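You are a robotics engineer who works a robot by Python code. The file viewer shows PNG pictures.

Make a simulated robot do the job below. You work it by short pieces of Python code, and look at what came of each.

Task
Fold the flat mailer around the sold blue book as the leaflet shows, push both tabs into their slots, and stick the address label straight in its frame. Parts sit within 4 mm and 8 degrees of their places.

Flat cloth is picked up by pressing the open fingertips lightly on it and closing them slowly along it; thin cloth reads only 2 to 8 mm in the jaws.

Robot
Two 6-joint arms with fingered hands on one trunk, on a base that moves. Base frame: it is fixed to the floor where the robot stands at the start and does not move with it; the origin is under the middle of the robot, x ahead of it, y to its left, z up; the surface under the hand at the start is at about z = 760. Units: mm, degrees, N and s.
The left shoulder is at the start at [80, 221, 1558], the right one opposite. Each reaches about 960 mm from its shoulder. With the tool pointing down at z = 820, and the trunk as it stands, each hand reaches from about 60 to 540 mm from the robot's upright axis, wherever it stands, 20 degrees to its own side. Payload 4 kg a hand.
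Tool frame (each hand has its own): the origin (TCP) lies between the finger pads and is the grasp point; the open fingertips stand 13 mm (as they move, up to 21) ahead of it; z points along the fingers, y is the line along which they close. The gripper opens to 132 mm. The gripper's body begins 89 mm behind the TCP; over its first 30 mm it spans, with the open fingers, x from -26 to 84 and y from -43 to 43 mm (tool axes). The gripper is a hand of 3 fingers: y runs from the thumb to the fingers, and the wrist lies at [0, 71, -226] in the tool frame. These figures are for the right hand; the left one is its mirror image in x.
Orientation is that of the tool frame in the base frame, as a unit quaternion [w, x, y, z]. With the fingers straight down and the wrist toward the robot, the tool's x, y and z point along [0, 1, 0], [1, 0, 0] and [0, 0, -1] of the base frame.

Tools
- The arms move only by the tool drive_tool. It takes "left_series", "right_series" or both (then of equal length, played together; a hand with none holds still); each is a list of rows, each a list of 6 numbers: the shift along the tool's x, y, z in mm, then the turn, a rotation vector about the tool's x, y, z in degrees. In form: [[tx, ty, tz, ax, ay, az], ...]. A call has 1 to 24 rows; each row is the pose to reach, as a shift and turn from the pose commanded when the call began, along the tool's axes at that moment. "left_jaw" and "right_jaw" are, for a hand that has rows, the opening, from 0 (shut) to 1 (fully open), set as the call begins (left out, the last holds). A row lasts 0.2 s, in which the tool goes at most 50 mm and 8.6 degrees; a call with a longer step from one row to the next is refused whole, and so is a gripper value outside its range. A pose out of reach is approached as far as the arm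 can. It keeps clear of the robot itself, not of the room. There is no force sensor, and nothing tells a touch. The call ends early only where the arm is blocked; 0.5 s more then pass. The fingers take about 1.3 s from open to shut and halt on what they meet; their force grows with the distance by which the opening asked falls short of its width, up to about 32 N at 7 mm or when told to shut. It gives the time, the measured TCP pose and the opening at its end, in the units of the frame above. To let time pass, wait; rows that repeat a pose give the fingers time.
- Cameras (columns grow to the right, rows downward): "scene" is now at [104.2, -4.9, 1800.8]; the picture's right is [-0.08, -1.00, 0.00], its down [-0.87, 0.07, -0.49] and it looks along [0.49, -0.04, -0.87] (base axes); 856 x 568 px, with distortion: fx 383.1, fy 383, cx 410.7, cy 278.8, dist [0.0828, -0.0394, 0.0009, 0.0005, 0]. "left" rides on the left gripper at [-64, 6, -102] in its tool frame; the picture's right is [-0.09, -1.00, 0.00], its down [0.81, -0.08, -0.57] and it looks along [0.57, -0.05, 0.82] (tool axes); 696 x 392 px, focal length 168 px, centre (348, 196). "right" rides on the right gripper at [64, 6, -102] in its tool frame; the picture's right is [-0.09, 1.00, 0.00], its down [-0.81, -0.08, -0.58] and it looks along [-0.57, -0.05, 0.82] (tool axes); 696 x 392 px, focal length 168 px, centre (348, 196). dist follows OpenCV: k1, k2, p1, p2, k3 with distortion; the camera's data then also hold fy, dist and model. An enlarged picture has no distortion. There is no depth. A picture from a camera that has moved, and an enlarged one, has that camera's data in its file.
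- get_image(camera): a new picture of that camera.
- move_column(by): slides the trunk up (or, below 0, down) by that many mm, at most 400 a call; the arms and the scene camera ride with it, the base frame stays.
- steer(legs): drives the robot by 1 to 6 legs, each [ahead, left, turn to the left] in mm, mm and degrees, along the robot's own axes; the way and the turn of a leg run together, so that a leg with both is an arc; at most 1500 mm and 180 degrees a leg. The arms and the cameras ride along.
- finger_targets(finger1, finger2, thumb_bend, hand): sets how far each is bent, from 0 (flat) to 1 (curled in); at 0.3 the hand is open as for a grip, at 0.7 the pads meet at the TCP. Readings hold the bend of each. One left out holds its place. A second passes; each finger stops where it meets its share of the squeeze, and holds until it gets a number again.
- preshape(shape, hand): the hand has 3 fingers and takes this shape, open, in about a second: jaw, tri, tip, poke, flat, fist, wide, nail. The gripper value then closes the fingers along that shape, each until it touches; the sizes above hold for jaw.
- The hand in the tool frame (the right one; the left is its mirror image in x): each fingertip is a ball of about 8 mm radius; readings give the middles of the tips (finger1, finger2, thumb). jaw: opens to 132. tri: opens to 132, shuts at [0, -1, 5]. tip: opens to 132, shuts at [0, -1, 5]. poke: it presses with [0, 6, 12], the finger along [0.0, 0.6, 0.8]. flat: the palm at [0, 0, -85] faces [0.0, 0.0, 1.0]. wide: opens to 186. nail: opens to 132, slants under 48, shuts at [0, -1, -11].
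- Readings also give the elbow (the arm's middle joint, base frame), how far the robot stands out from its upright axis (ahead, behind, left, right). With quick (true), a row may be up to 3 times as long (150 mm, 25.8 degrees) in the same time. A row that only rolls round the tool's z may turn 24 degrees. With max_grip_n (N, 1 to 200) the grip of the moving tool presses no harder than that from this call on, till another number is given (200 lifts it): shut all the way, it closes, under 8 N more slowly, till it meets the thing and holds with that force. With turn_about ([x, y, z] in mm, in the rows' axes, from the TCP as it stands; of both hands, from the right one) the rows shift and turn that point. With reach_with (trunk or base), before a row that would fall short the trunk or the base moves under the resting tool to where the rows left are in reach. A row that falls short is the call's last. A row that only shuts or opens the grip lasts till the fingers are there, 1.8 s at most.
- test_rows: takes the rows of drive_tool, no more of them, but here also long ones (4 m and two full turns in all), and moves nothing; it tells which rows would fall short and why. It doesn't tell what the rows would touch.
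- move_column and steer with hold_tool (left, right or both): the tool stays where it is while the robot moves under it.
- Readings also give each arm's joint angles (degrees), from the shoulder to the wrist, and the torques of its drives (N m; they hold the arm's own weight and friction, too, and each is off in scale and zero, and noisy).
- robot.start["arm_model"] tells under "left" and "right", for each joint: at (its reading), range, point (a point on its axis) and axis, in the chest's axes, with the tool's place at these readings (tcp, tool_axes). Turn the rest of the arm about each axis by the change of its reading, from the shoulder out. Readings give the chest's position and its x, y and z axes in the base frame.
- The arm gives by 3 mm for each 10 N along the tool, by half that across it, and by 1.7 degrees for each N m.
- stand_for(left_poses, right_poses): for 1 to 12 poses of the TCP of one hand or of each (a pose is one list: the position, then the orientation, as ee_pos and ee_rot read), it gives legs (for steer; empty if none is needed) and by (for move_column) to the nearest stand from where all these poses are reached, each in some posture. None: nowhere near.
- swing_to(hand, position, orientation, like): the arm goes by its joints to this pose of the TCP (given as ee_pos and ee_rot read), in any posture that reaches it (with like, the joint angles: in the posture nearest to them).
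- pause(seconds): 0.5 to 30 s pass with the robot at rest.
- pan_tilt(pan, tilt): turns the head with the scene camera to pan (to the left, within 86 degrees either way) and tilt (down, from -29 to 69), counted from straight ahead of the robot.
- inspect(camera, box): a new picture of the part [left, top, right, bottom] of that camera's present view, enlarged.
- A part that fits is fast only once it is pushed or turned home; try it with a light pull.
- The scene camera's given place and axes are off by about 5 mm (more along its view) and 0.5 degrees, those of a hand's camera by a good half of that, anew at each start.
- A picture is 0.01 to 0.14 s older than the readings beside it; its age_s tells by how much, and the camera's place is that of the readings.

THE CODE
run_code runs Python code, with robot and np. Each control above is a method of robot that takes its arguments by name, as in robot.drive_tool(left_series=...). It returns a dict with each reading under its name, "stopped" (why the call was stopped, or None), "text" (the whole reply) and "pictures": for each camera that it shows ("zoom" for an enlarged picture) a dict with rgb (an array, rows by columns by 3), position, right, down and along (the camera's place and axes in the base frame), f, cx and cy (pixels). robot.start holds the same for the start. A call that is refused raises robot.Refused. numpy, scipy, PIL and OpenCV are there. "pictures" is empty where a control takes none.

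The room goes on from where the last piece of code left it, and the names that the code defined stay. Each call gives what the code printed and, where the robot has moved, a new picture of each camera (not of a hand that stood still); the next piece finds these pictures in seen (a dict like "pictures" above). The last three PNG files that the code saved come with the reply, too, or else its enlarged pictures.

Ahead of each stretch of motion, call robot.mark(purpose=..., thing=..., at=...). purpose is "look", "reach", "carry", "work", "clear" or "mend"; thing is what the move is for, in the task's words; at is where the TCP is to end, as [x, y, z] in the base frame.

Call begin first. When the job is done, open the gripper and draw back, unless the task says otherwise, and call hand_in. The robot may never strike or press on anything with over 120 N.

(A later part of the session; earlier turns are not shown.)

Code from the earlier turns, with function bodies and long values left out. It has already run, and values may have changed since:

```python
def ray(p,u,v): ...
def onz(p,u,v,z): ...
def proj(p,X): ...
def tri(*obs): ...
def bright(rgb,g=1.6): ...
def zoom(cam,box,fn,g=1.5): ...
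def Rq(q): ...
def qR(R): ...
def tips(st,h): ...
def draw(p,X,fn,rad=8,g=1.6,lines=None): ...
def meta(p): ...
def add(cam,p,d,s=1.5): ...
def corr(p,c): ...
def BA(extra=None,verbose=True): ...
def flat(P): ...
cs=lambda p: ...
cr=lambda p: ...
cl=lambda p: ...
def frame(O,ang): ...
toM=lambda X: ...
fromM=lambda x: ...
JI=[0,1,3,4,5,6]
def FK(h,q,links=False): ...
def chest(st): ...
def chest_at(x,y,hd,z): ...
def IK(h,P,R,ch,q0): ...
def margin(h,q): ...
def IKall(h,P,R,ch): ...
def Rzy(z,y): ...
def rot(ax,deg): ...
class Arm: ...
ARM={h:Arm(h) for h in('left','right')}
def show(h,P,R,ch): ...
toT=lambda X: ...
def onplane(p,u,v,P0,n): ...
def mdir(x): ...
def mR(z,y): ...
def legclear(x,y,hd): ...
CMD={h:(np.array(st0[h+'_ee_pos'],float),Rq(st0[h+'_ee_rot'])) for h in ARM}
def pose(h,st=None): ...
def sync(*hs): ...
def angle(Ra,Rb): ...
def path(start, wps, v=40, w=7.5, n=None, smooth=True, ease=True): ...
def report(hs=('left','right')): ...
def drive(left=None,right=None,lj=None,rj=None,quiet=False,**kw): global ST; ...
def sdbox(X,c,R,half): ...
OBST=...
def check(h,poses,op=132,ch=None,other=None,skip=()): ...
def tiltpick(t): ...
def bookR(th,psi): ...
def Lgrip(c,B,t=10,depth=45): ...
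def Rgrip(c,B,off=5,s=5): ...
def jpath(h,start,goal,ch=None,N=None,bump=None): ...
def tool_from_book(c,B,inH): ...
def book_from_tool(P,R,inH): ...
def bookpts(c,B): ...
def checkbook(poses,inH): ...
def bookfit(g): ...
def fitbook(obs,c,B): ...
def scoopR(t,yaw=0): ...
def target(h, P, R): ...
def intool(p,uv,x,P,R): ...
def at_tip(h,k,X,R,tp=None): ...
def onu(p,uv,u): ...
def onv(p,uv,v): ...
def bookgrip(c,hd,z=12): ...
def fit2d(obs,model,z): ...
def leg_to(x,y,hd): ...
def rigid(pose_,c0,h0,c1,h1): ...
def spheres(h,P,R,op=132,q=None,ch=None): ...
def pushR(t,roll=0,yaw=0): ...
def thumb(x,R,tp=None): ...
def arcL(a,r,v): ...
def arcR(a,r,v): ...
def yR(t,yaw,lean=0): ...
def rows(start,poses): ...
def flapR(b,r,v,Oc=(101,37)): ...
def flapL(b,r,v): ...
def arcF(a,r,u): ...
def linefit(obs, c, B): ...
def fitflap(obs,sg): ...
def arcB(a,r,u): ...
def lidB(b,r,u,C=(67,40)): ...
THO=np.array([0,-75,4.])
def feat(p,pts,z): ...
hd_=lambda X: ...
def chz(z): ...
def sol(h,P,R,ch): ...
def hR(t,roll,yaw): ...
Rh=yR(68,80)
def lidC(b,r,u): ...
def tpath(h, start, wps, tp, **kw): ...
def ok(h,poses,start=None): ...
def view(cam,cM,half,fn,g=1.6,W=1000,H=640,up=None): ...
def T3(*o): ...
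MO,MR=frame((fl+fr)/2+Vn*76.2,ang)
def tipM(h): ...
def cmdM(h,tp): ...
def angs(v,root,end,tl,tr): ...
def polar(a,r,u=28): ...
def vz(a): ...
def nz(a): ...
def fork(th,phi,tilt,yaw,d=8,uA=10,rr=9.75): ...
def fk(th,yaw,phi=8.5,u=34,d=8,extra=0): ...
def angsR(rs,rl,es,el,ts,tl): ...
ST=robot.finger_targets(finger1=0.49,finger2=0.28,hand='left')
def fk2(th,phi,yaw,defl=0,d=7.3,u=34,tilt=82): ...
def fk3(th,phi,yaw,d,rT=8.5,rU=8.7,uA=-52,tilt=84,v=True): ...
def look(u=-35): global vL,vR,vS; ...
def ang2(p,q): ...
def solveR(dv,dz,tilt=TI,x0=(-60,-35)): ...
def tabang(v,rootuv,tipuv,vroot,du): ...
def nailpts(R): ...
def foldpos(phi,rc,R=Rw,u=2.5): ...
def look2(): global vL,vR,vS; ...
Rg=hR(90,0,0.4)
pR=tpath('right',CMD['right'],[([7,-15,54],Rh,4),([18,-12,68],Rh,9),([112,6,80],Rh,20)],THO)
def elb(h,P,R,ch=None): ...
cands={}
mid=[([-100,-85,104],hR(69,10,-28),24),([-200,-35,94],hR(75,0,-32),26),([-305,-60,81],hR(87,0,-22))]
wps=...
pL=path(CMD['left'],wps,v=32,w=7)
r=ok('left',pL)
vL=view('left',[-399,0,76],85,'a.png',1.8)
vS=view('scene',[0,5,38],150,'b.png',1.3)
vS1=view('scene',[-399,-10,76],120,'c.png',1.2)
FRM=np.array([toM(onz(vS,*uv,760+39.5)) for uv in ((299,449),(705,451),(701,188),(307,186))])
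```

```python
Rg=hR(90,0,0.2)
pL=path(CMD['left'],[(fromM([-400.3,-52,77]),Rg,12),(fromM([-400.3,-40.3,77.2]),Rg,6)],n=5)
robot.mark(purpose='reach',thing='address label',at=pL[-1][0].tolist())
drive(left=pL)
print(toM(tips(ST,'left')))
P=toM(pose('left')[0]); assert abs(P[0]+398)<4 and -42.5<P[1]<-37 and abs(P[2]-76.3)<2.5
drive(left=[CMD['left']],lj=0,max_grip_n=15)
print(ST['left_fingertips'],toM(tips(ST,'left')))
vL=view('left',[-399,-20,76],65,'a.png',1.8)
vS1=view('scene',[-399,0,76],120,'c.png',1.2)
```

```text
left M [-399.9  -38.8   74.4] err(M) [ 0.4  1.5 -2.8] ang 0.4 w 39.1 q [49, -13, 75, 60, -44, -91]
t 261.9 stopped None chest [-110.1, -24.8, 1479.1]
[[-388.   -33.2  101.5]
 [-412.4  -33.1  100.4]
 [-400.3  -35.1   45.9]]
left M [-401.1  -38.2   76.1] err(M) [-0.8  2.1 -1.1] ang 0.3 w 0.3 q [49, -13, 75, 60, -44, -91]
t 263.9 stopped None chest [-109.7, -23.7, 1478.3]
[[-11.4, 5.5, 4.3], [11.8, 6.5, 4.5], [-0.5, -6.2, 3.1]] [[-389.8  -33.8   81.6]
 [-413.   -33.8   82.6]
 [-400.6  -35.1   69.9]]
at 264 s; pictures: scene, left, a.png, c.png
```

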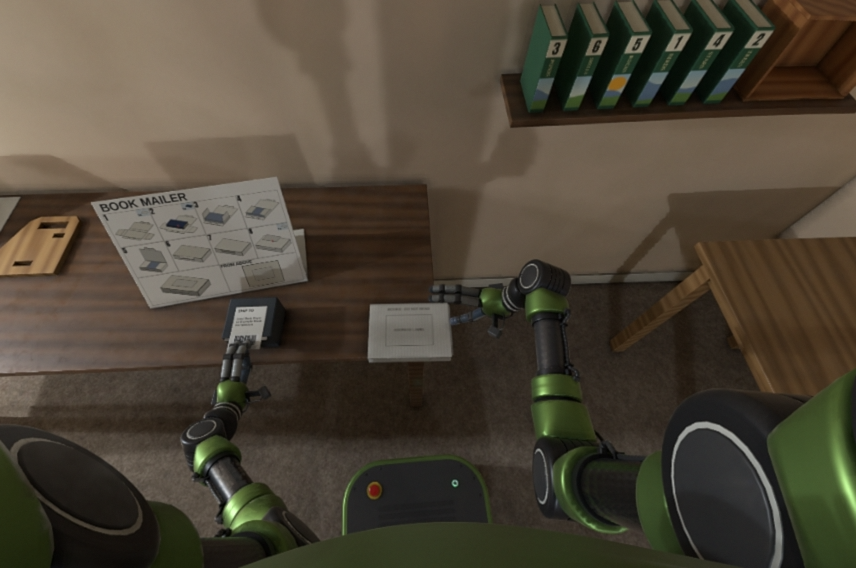

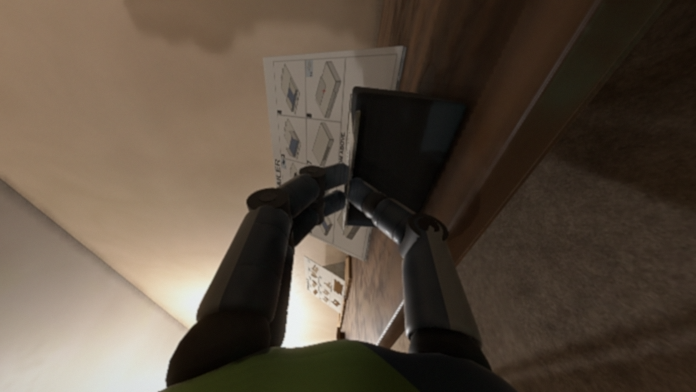

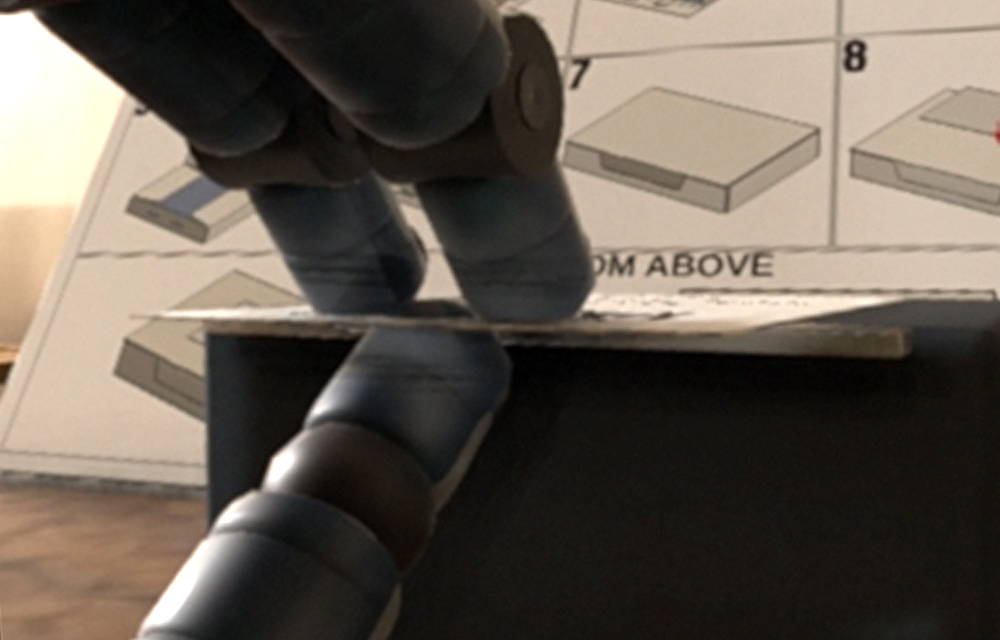

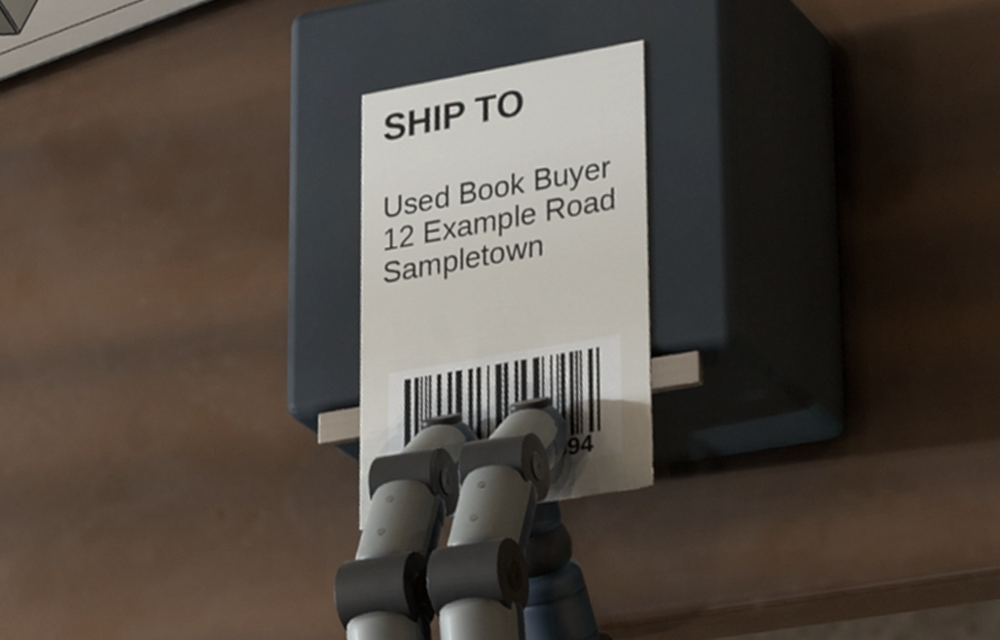

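```python
P,R=CMD['left']
pL=path(CMD['left'],[(P+mdir([0,-4,8]),R,3.5),(P+mdir([3,-9,28]),R,8)],n=6)
robot.mark(purpose='carry',thing='address label',at=fromM([-33,6,96]).tolist())
drive(left=pL)
print(ST['left_fingertips'],ST['left_joint torques'])
vL=view('left',[-399,-10,98],75,'a.png',1.8)
vS1=view('scene',[-399,0,90],130,'c.png',1.2)
```

```text
left M [-395.   -48.3  103.3] err(M) [ 2.3  1.  -1.9] ang 0.5 w 0.3 q [50, -17, 83, 56, -47, -86]
t 265.6 stopped None chest [-110.6, -24.4, 1479.0]
[[-11.4, 5.5, 4.3], [11.8, 6.5, 4.5], [-0.5, -6.2, 3.1]] [0.56, 1.55, 0.53, 8.79, 0.48, 0.0, 0.16]
at 266 s; pictures: scene, left, a.png, c.png
```

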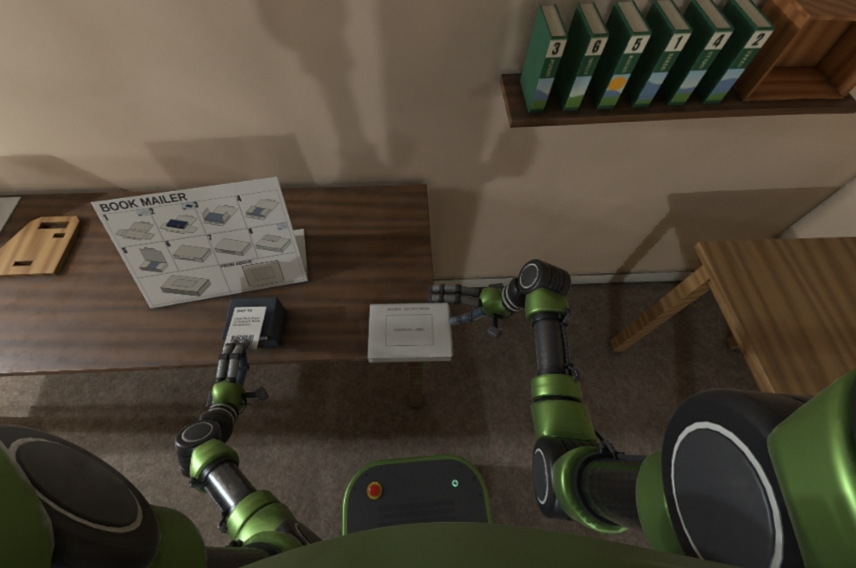

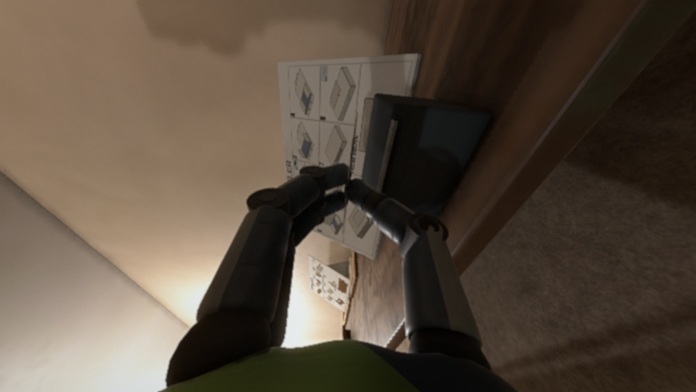

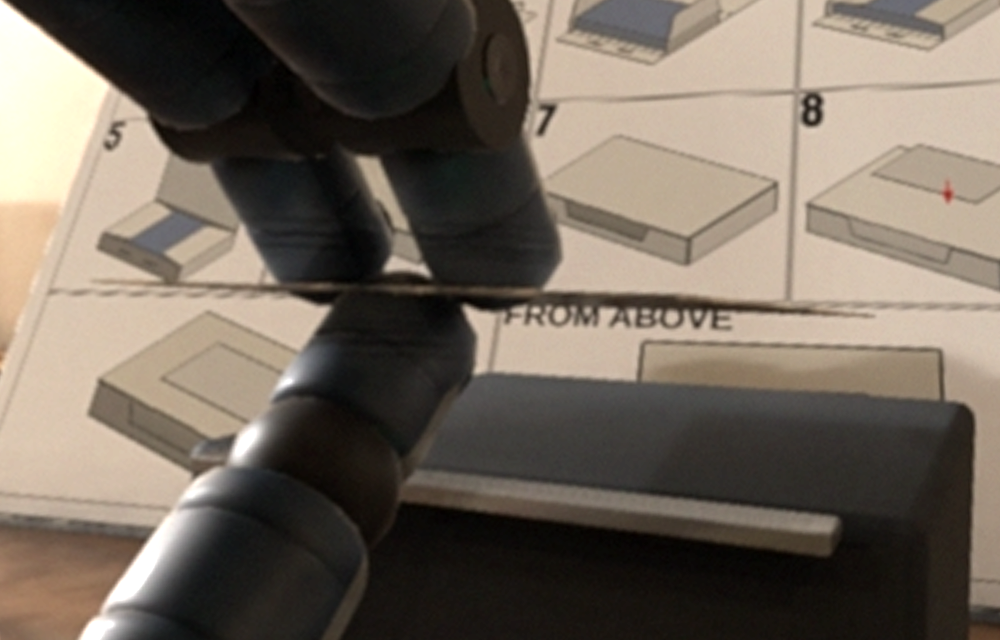

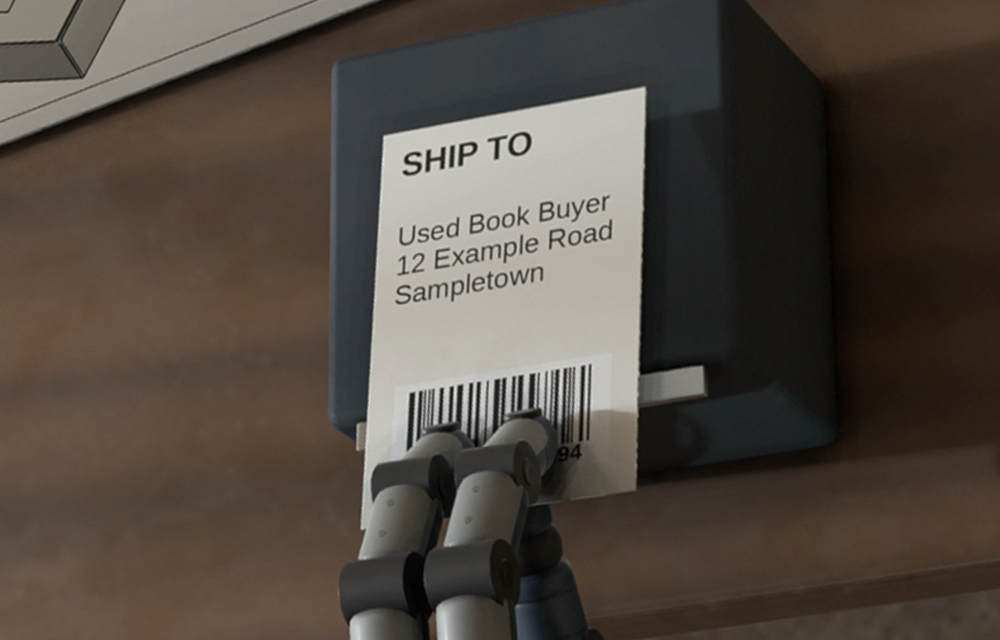

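```python
P,R=pose('left')
X,e=tri((vS1,646,87),(vL,873,316)); print('far R',toM(X),e,'tool',(X-P)@R)
X,e=tri((vS1,361,529),(vL,91,281)); print('near L',toM(X),e,'tool',(X-P)@R)
for uv,z in (((384,135),toM(tri((vS1,646,87),(vL,873,316))[0])[2]),((636,490),103.3)): 
    X=onz(vS1,*uv,760+z); print(uv,toM(X),(X-P)@R)
vL1=view('left',[-375,10,100],45,'a.png',2.2)
```

```text
far R [-354.7   55.6   95.7] [0.1, 0.1] tool [-41.1  -7.2 103.5]
near L [-431.2  -57.3  105. ] [0.2, 0.2] tool [36.3  1.8 -8.7]
(384, 135) [-430.5   56.2   95.7] [ 34.6  -6.9 104.8]
(636, 490) [-355.7  -57.   103.3] [-39.2  -0.2  -9.1]
at 266 s; pictures: a.png
```

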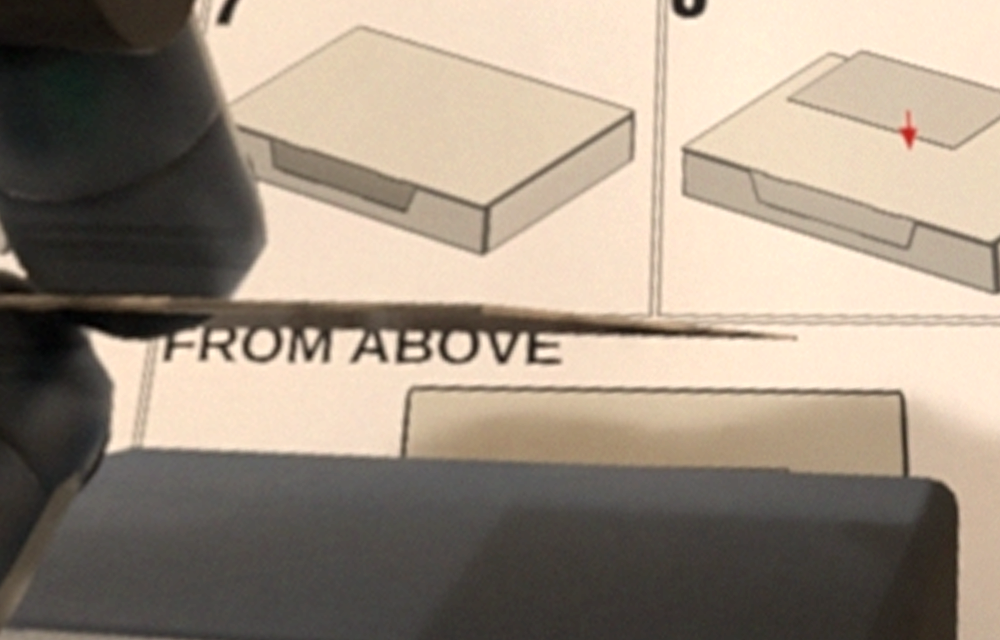

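```python
LF=np.array([-3.3,-7,104.2]); LN=np.array([-1.5,1.3,-8.9])
FC=np.array([0.9,5.6,39.5]); FA_=-0.45
Rl_=hR(64,0,-90+FA_+1.0)
d=(Rl_@(LF-LN))@MR; print('label dir',d,np.degrees(np.arctan2(d[1],d[0])),np.degrees(np.arcsin(d[2]/np.linalg.norm(d))))
far=FC+57*np.array([np.cos(np.radians(FA_)),np.sin(np.radians(FA_)),0]); print(far)
hov=thumb(far+[-1.5,0,9],Rl_,LF); print(toM(hov[0]))
wps=[(fromM([-310,-45,110]),hR(87,0,-27)),(fromM([-205,-15,116]),hR(79,0,-57)),(fromM([-100,2,114]),hR(69,0,-81)),(hov[0]+[0,0,4]-mdir([12,0,0]),Rl_,22),hov+(8,)]
pL=path(CMD['left'],wps,v=30,w=6.5); r=ok('left',pL); print(len(pL),r); check('left',pL,0,other=([CMD['right']],132))
print([toM(P+R@LF).round().tolist() for P,R in pL])
assert r is True
drive(left=pL)
print(ST['left_fingertips'])
vS=view('scene',[0,5,45],125,'b.png',1.3)
vR=view('right',[45,5,45],70,'a.png',1.6)
vL=view('left',[20,5,55],85,'c.png',1.8)
```

```text
label dir [ 98.   -0.9 -57. ] -0.5020907901611843 -30.193006818463008
[57.9  5.2 39.5]
[-34.2   7.6 100.5]
19 True
left 19 rows; margin (32, 14, [4, 4, 78, 28, -83, -94]) jump 5 end [-4, 7, 74, 24, -81, -92] {'disp': (28, 0, 10), 'table': (62, 0, 12), 'book': (28, 18, 12), 'hand': (102, 18, (6, 0))}
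[[-378.0, 54.0, 98.0], [-347.0, 52.0, 98.0], [-317.0, 49.0, 98.0], [-287.0, 47.0, 98.0], [-257.0, 46.0, 97.0], [-228.0, 45.0, 96.0], [-200.0, 44.0, 95.0], [-172.0, 42.0, 93.0], [-144.0, 40.0, 91.0], [-117.0, 37.0, 89.0], [-89.0, 33.0, 85.0], [-61.0, 28.0, 80.0], [-33.0, 21.0, 76.0], [-9.0, 15.0, 71.0], [13.0, 11.0, 65.0], [34.0, 8.0, 58.0], [47.0, 5.0, 52.0], [55.0, 5.0, 49.0], [56.0, 5.0, 48.0]]
left M [-31.9   8.   99.3] err(M) [ 2.3  0.5 -1.2] ang 0.4 w 0.3 q [-4, 7, 75, 25, -82, -92]
t 269.6 stopped None chest [-110.0, -24.1, 1477.8]
[[-11.4, 5.5, 4.3], [11.8, 6.5, 4.5], [-0.5, -6.2, 3.1]]
at 270 s; pictures: scene, left, b.png, a.png, c.png
```

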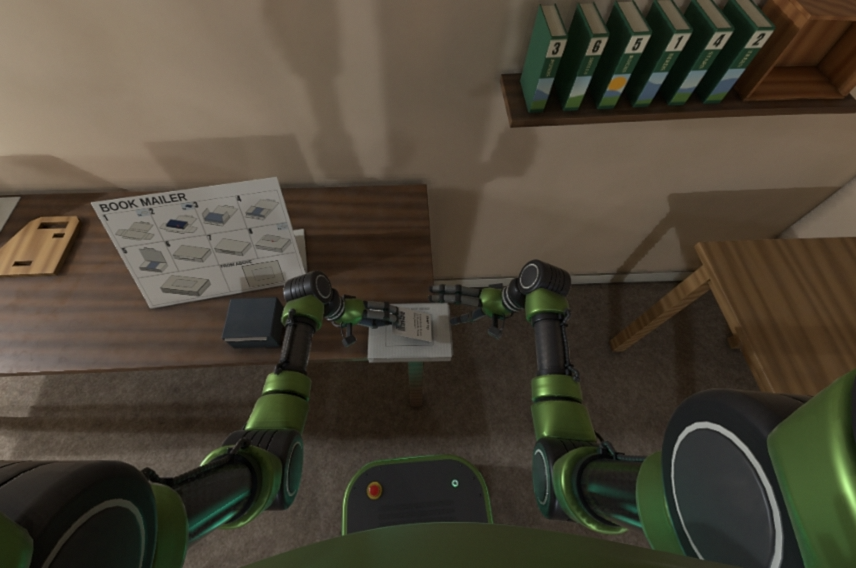

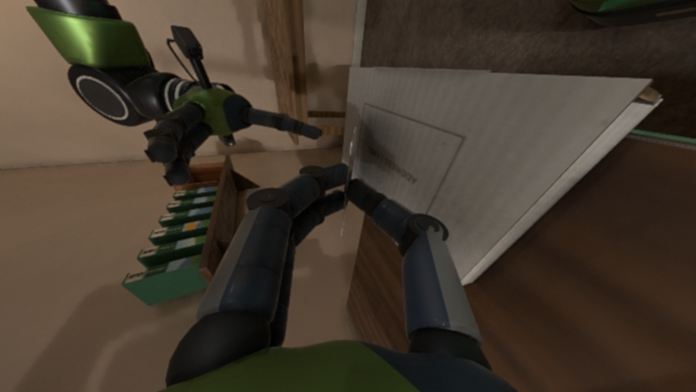

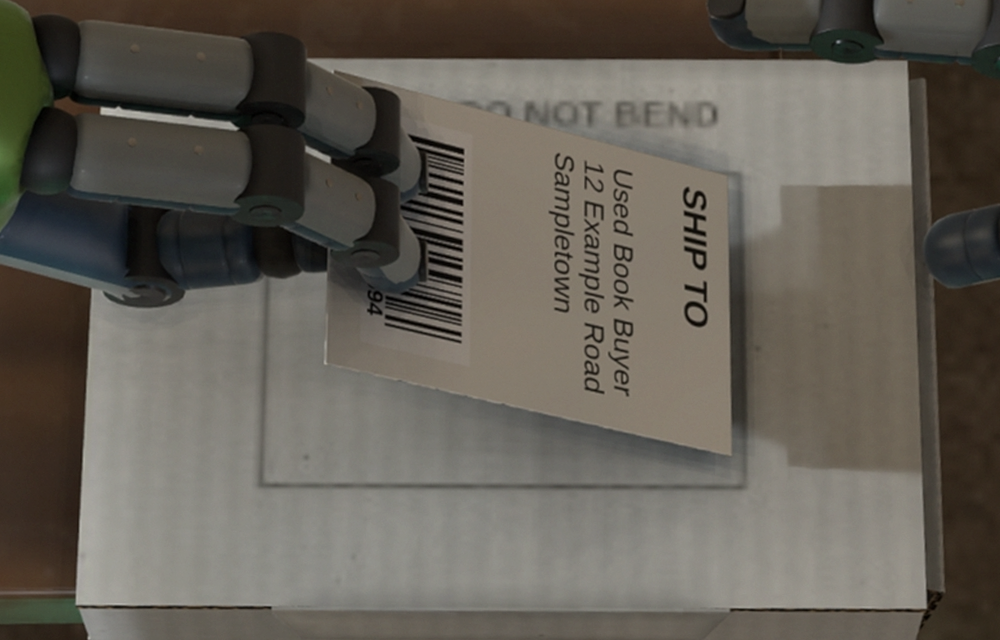

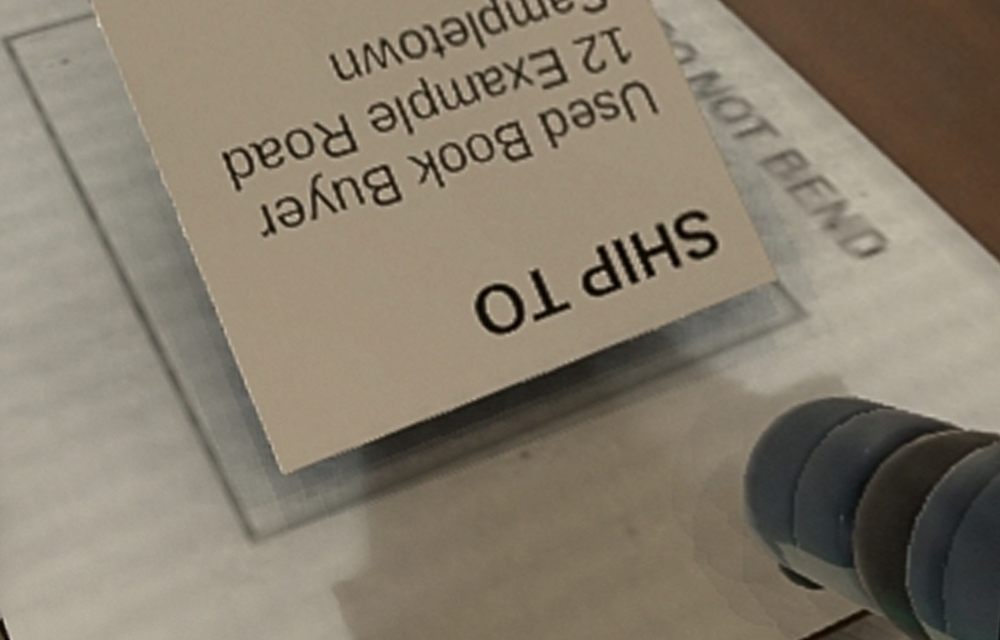

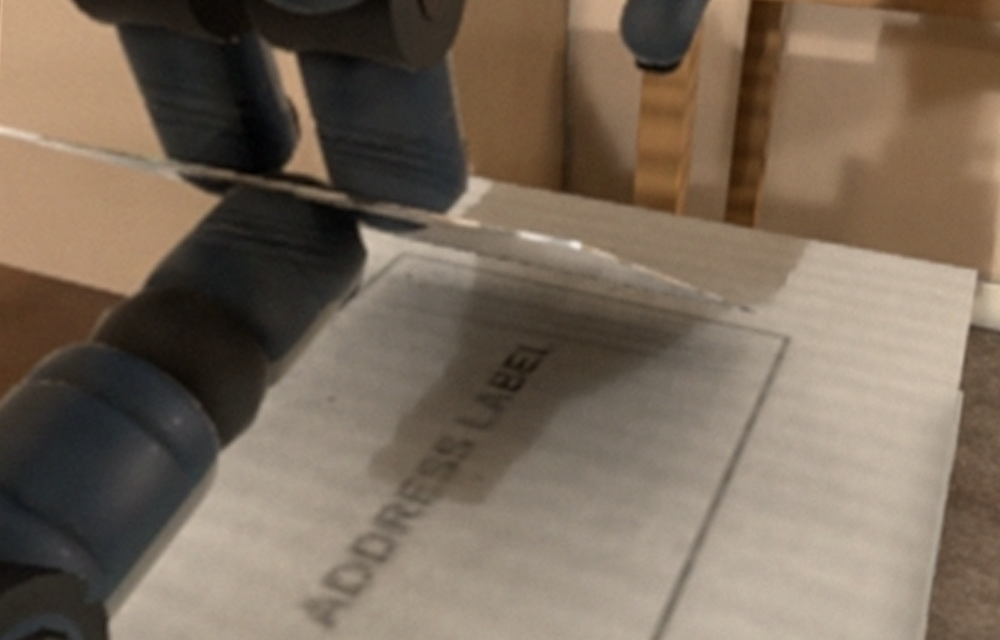

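```python
lf=T3((vS,732,455),(vR,283,473)); lb=T3((vS,729,173),(vR,777,279))
ff=T3((vS,745,487),(vR,254,540)); fb=T3((vS,742,173),(vR,806,316)); fl=T3((vS,262,486),(vR,6,39))
print('label far',lf,lb); print('frame',ff,fb,fl)
print('left+scene',T3((vS,732,455),(vL,752,311)),T3((vS,745,487),(vL,788,338)),'near front',T3((vS,325,364),(vL,580,243)))
mid=(lf[0]+lb[0])/2; fm=(ff[0]+fb[0])/2
print('label far mid - frame end mid',mid-fm,'edge angles',np.degrees(np.arctan2(*(lb[0]-lf[0])[:2])),np.degrees(np.arctan2(*(fb[0]-ff[0])[:2])))
print('frame length',ff[0]-fl[0])
```

```text
label far (array([ 57.1, -32.3,  47.2]), [0.2, 0.2]) (array([57.8, 43.6, 46.6]), [0.7, 0.7])
frame (array([ 60.5, -38.4,  40.9]), [0.2, 0.2]) (array([61.5, 46.7, 40.7]), [0.4, 0.4]) (array([-58.8, -37.3,  40.3]), [0.1, 0.1])
left+scene (array([ 57.2, -31. ,  45.4]), [0.3, 0.3]) (array([ 60.5, -37.6,  39.4]), [0.1, 0.1]) near front (array([-40.3, -30.5, 105. ]), [0.3, 0.3])
label far mid - frame end mid [-3.5  1.5  6.1] edge angles 0.5411465477401294 0.7252344535746662
frame length [119.3  -1.    0.6]
at 270 s; pictures: none, as the robot has not moved
```

```python
import inspect as _i
report()
print(CMD)
print(LF,LN,FC,THO)
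print(OBST)
```

```text
left M [-31.9   8.   99.3] err(M) [ 2.3  0.5 -1.2] ang 0.4 w 0.3 q [-4, 7, 75, 25, -82, -92]
right M [ 86.6   9.  152.6] err(M) [-1.2  0.4  1.6] ang 0.1 w 130.6 q [9, -1, 91, 28, -90, -90]
t 269.6 stopped None chest [-110.0, -24.1, 1477.8]
{'left': (array([ 356.5, -154.2,  860.5]), array([[ 0.9, -0.2, -0.3],
       [-0.3, -0.4, -0.8],
       [ 0. ,  0.9, -0.4]])), 'right': (array([ 314.1, -268.5,  911. ]), array([[-0.9,  0.2,  0.4],
       [ 0.5,  0.3,  0.8],
       [-0. ,  0.9, -0.4]]))}
[ -3.3  -7.  104.2] [-1.5  1.3 -8.9] [ 0.9  5.6 39.5] [  0. -75.   4.]
{'leaflet': (array([721.1, 204.5, 893.5]), array([[ 0.9,  0.2,  0.5],
       [-0.2,  1. , -0.1],
       [-0.5, -0. ,  0.9]]), array([  3. , 200. , 152.8])), 'disp': (array([515.5, 175.5, 797. ]), array([[ 0.9,  0.4,  0. ],
       [-0.4,  0.9,  0. ],
       [ 0. , -0. ,  1. ]]), array([55, 60, 38])), 'table': (array([824.5, 410.5, 745. ]), array([[ 0.9,  0.4,  0. ],
       [-0.4,  0.9,  0. ],
       [ 0. , -0. ,  1. ]]), array([299, 800,  15])), 'wall': (array([ 875.5, -465.9, 1260. ]), array([[ 0.9,  0.4,  0. ],
       [-0.4,  0.9,  0. ],
       [ 0. , -0. ,  1. ]]), array([  52, 3000, 1500])), 'shelf': (array([ 545.2, -950.5, 1250. ]), array([[ 0.9,  0.4,  0. ],
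       [-0.4,  0.9,  0. ],
       [ 0. , -0. ,  1. ]]), array([ 92, 400, 150])), 'book': (array([ 342.9, -185.6,  780. ]), array([[-0.4,  0.9,  0. ],
       [-0.9, -0.4,  0. ],
       [ 0. ,  0. ,  1. ]]), array([106.,  76.,  20.]))}
at 270 s; pictures: none, as the robot has not moved
```

```python
vS=view('scene',[0,5,45],130,'s.png')
vL=view('left',[20,5,45],110,'l.png')
vR=view('right',[20,5,45],110,'r.png')
print(tipM('right'), cmdM('right',THO), cmdM('left',LF), cmdM('left',LN))
print(tips(ST,'left')); print(tips(ST,'right'))
```

```text
[110.9   6.5  81.5] [112.   6.  80.] [56.4  5.2 48.5] [-41.6   6.  105.5]
[[ 343.2 -158.4  862.4]
 [ 364.8 -167.   863.2]
 [ 355.6 -156.4  852.4]]
[[ 319.4 -233.5  979.3]
 [ 340.8 -244.1  979.2]
 [ 304.  -289.5  841.5]]
at 270 s; pictures: s.png, l.png, r.png
```

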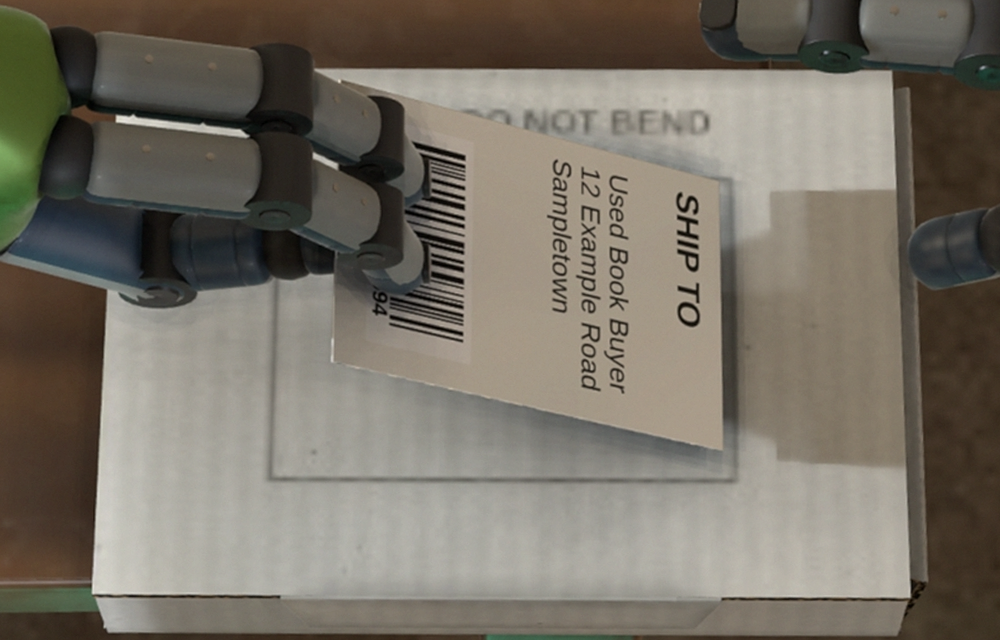

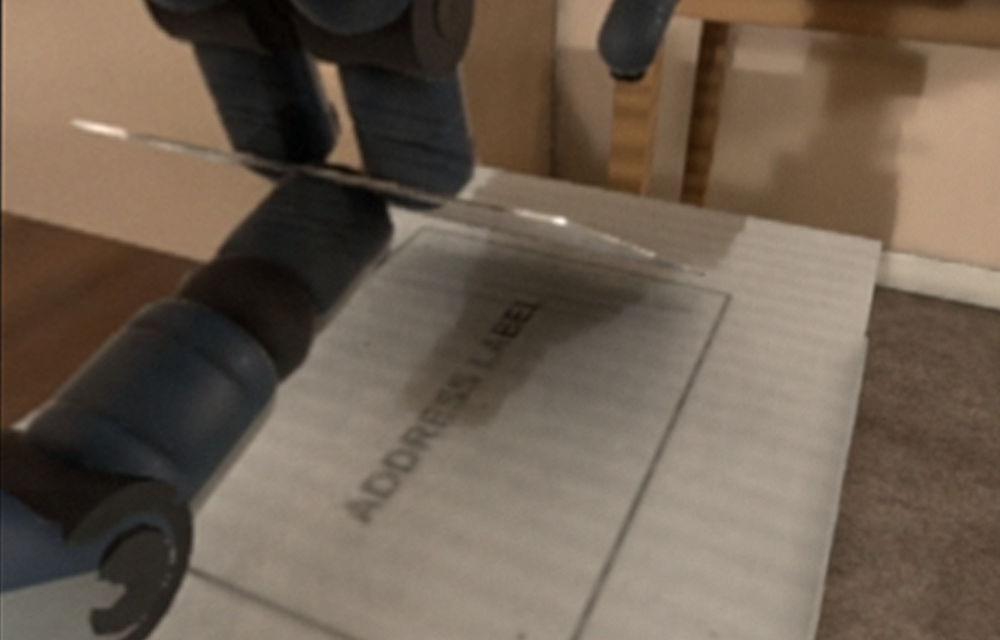

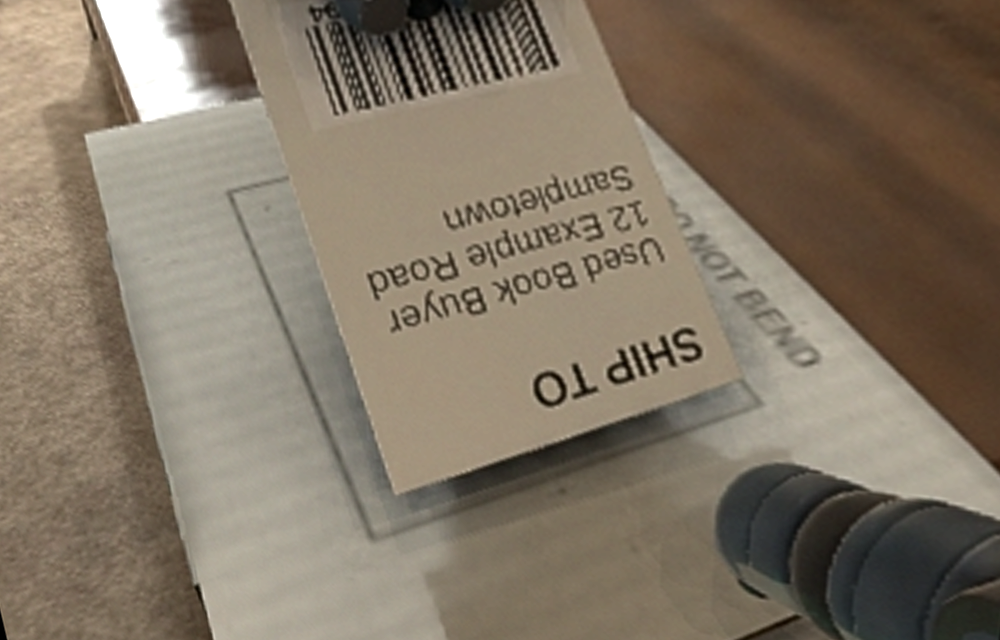

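```python
t=tipM('right')
vL2=view('left',t,25,'l.png',g=2.2)
vR2=view('right',t,25,'r.png',g=2.2)
vS2=view('scene',t,40,'s.png',g=2.2)
print(t)
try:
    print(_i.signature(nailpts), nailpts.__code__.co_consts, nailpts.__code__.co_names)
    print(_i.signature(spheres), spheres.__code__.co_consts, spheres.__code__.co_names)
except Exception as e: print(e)
```

```text
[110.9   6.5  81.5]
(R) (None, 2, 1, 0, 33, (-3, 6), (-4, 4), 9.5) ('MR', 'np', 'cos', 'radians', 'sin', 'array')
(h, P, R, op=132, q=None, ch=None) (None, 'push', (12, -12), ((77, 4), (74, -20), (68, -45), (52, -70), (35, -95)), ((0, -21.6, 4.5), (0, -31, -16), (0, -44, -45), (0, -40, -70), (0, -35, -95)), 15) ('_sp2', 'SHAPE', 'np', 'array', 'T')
at 270 s; pictures: l.png, r.png, s.png
```

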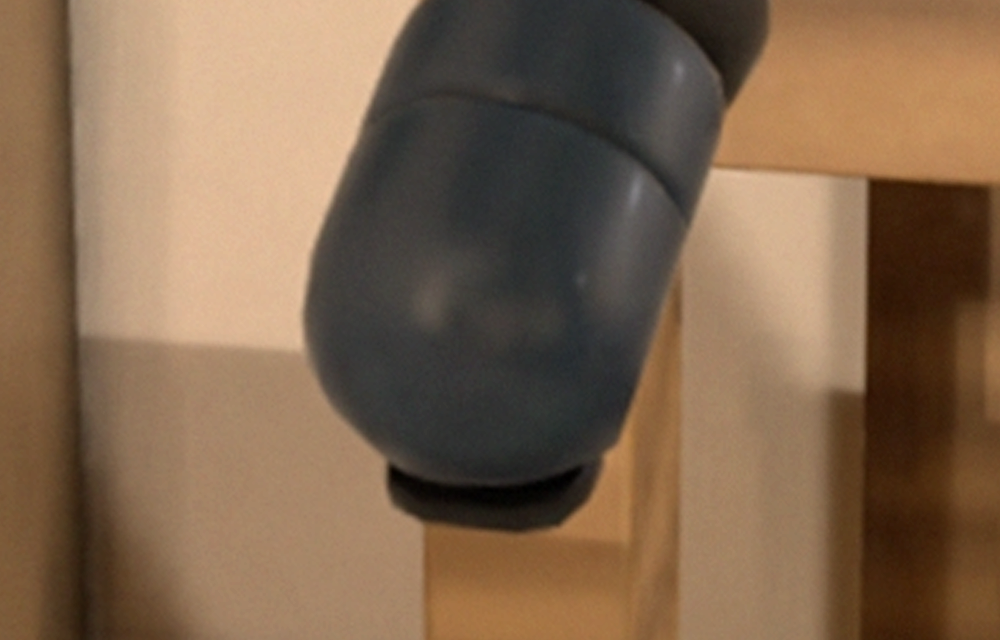

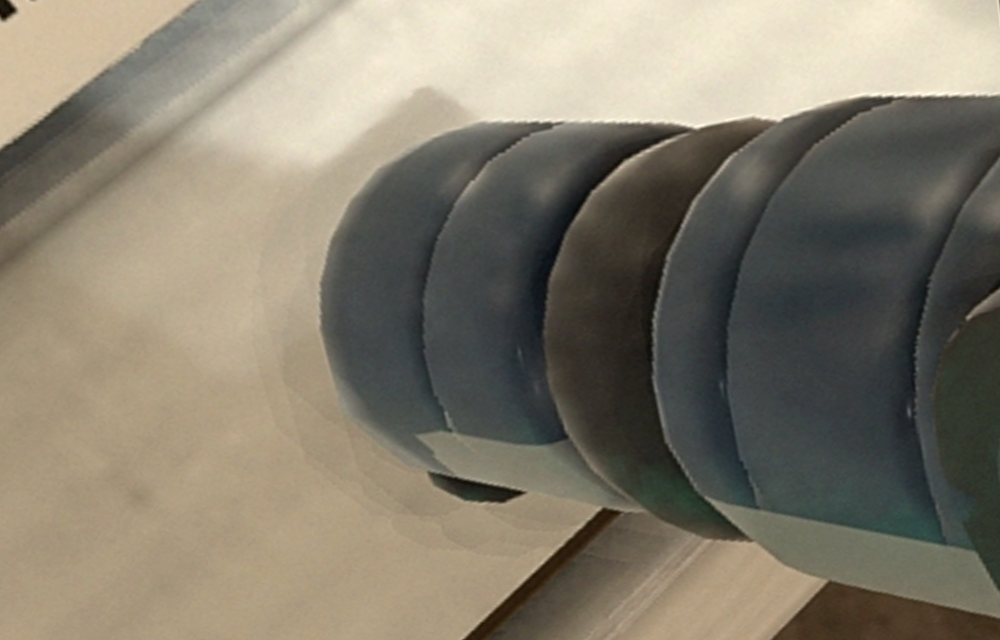

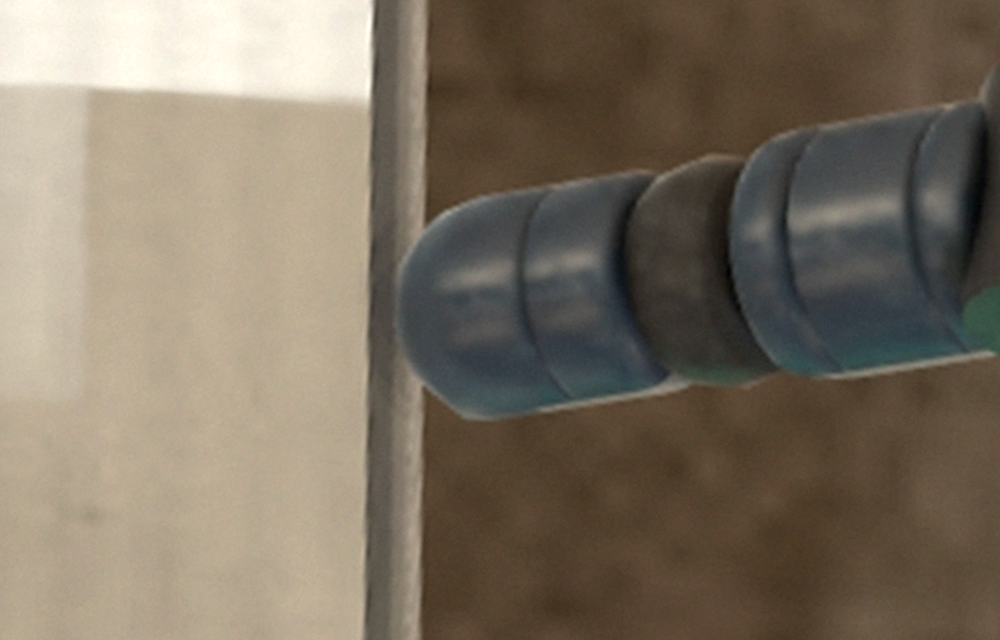

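```python
Pl,Rl0=CMD['left']
Pl2=Pl+mdir([0.8,-1.5,-6.3])
pr=tpath('right',CMD['right'],[([53,5.5,60],Rh)],THO,v=22)
n=len(pr)
pl=path(CMD['left'],[(Pl2,Rl0)],n=n)
print(n,len(pl),ok('left',pl),ok('right',pr))
print(check('right',pr,132,other=(pl,0),skip=('book',)))
if ok('left',pl) is True and ok('right',pr) is True:
    robot.mark(purpose='carry',thing='address label',at=[float(x) for x in Pl2])
    drive(left=pl,right=pr)
    vS=view('scene',[0,5,45],130,'s.png')
    vL=view('left',[55,5,45],45,'l.png')
    vR=view('right',[55,5,45],60,'r.png')
    print(tipM('right'))
```

```text
4 4 True True
right 4 rows; margin (27, 0, [8, 0, 89, 28, -88, -89]) jump 3 end [0, 0, 86, 28, -82, -84] {'table': (52, 3, 10), 'hand': (45, 3, (0, 7))}
None
left M [-31.9   6.9  94.2] err(M) [1.5 0.8 0. ] ang 0.4 w 0.3 q [-4, 7, 74, 25, -81, -92]
right M [ 29.4   7.9 131.3] err(M) [ 0.6 -0.2  0.3] ang 0.1 w 130.6 q [0, -1, 87, 28, -82, -84]
t 271.5 stopped None chest [-109.8, -23.9, 1477.8]
[53.7  5.5 60.2]
at 272 s; pictures: scene, right, left, s.png, l.png, r.png
```

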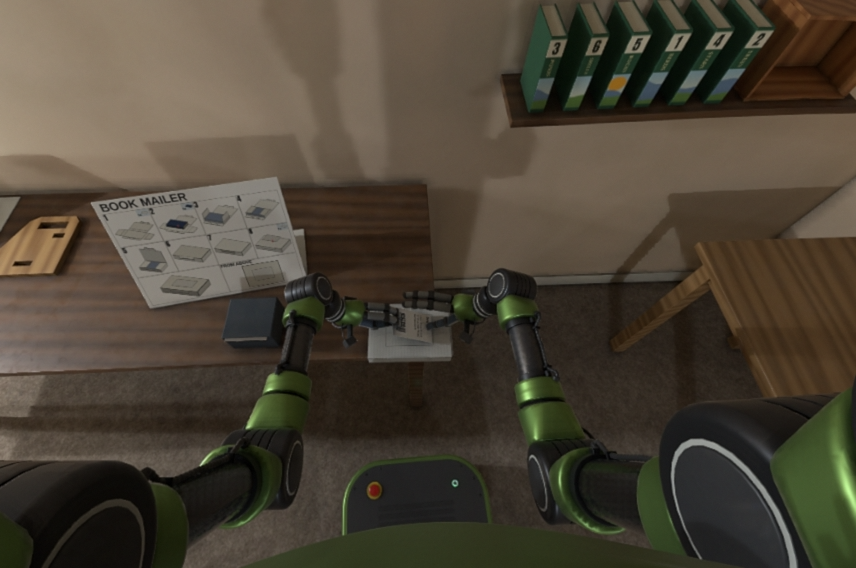

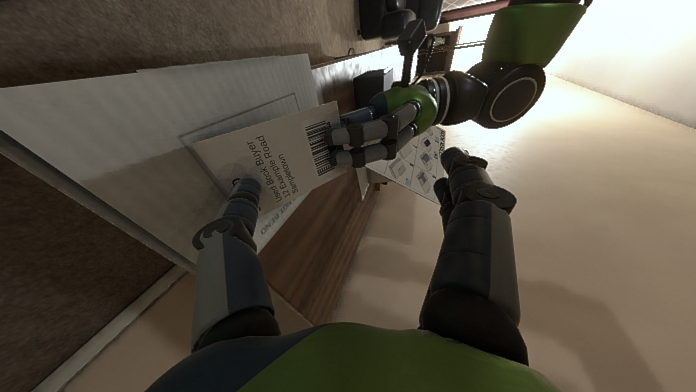

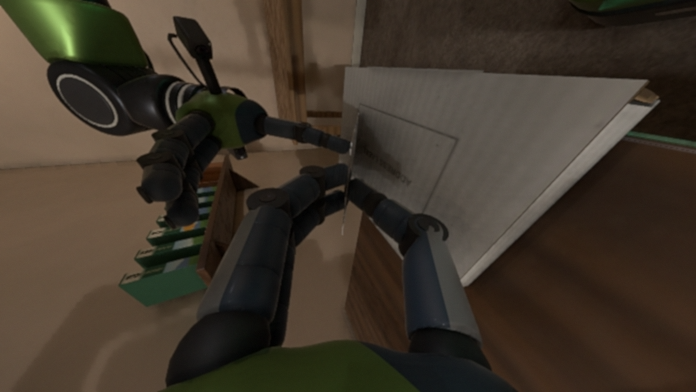

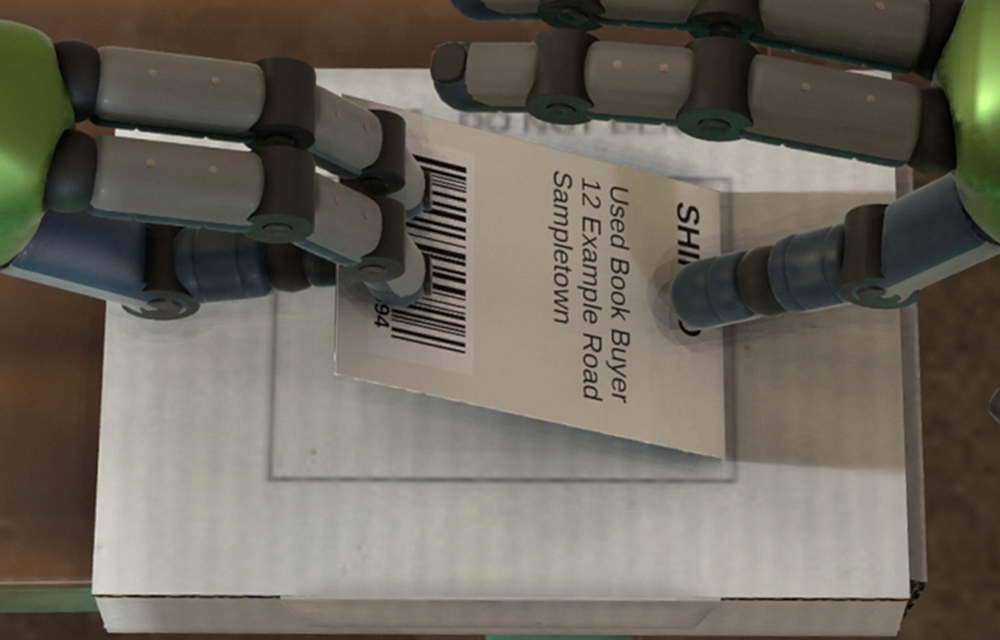

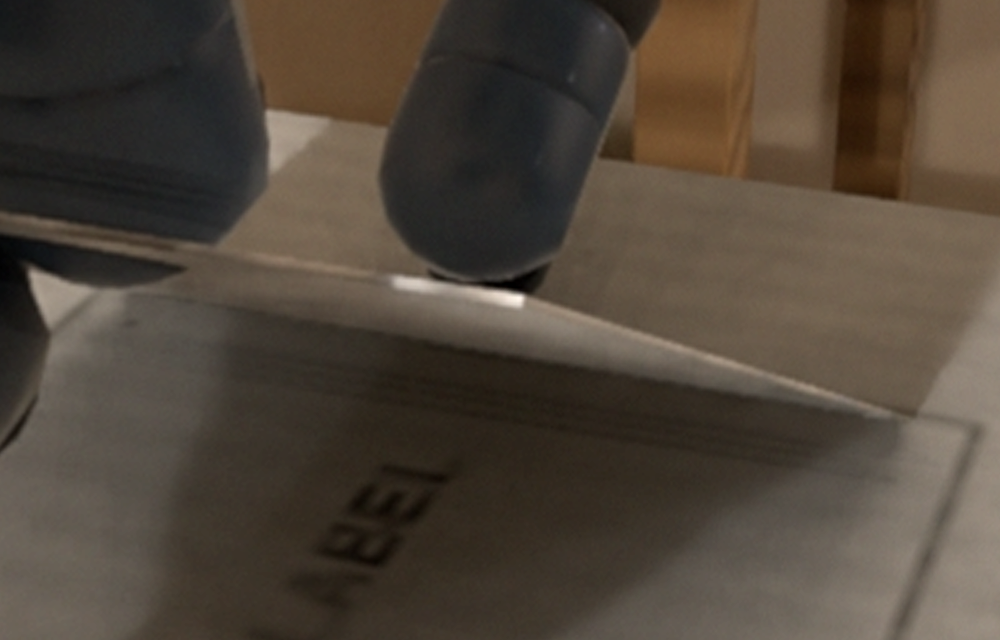

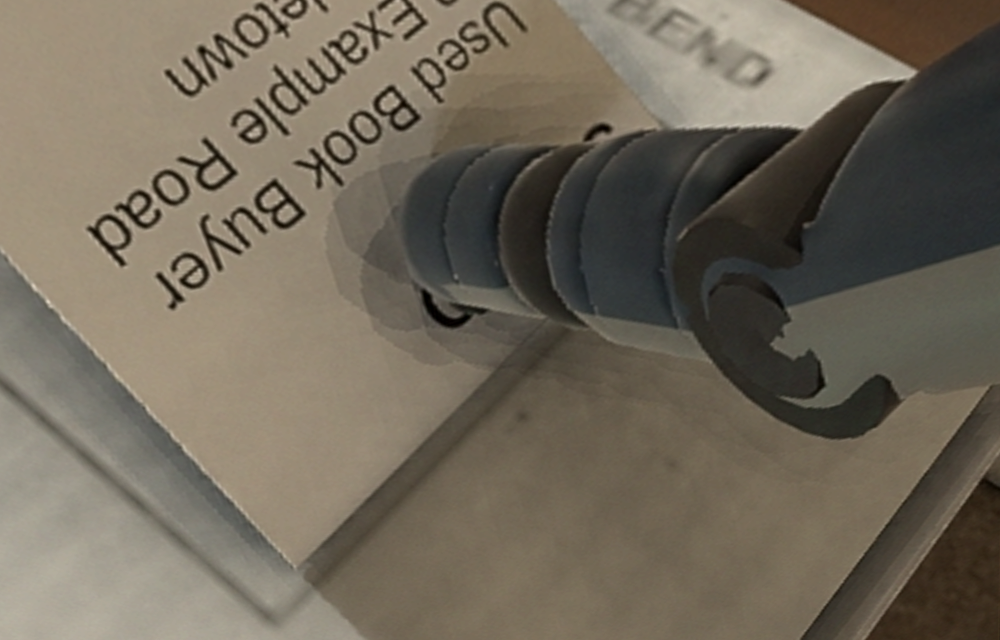

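```python
a=view('scene',[58,-35,40],22,'a.png',g=1.5)
b=view('right',[58,-35,40],22,'b.png',g=1.8)
c=view('scene',[58,45,40],22,'c.png',g=1.5)
print(T3((vS,724,459),(vR,297,568)), T3((vS,737,480),(vR,277,620),(vL,980,428)))
```

```text
(array([ 57.5, -32.6,  41.7]), [0.1, 0.1]) (array([ 60.1, -37.8,  40. ]), [0.8, 0.6, 0.3])
at 272 s; pictures: a.png, b.png, c.png
```

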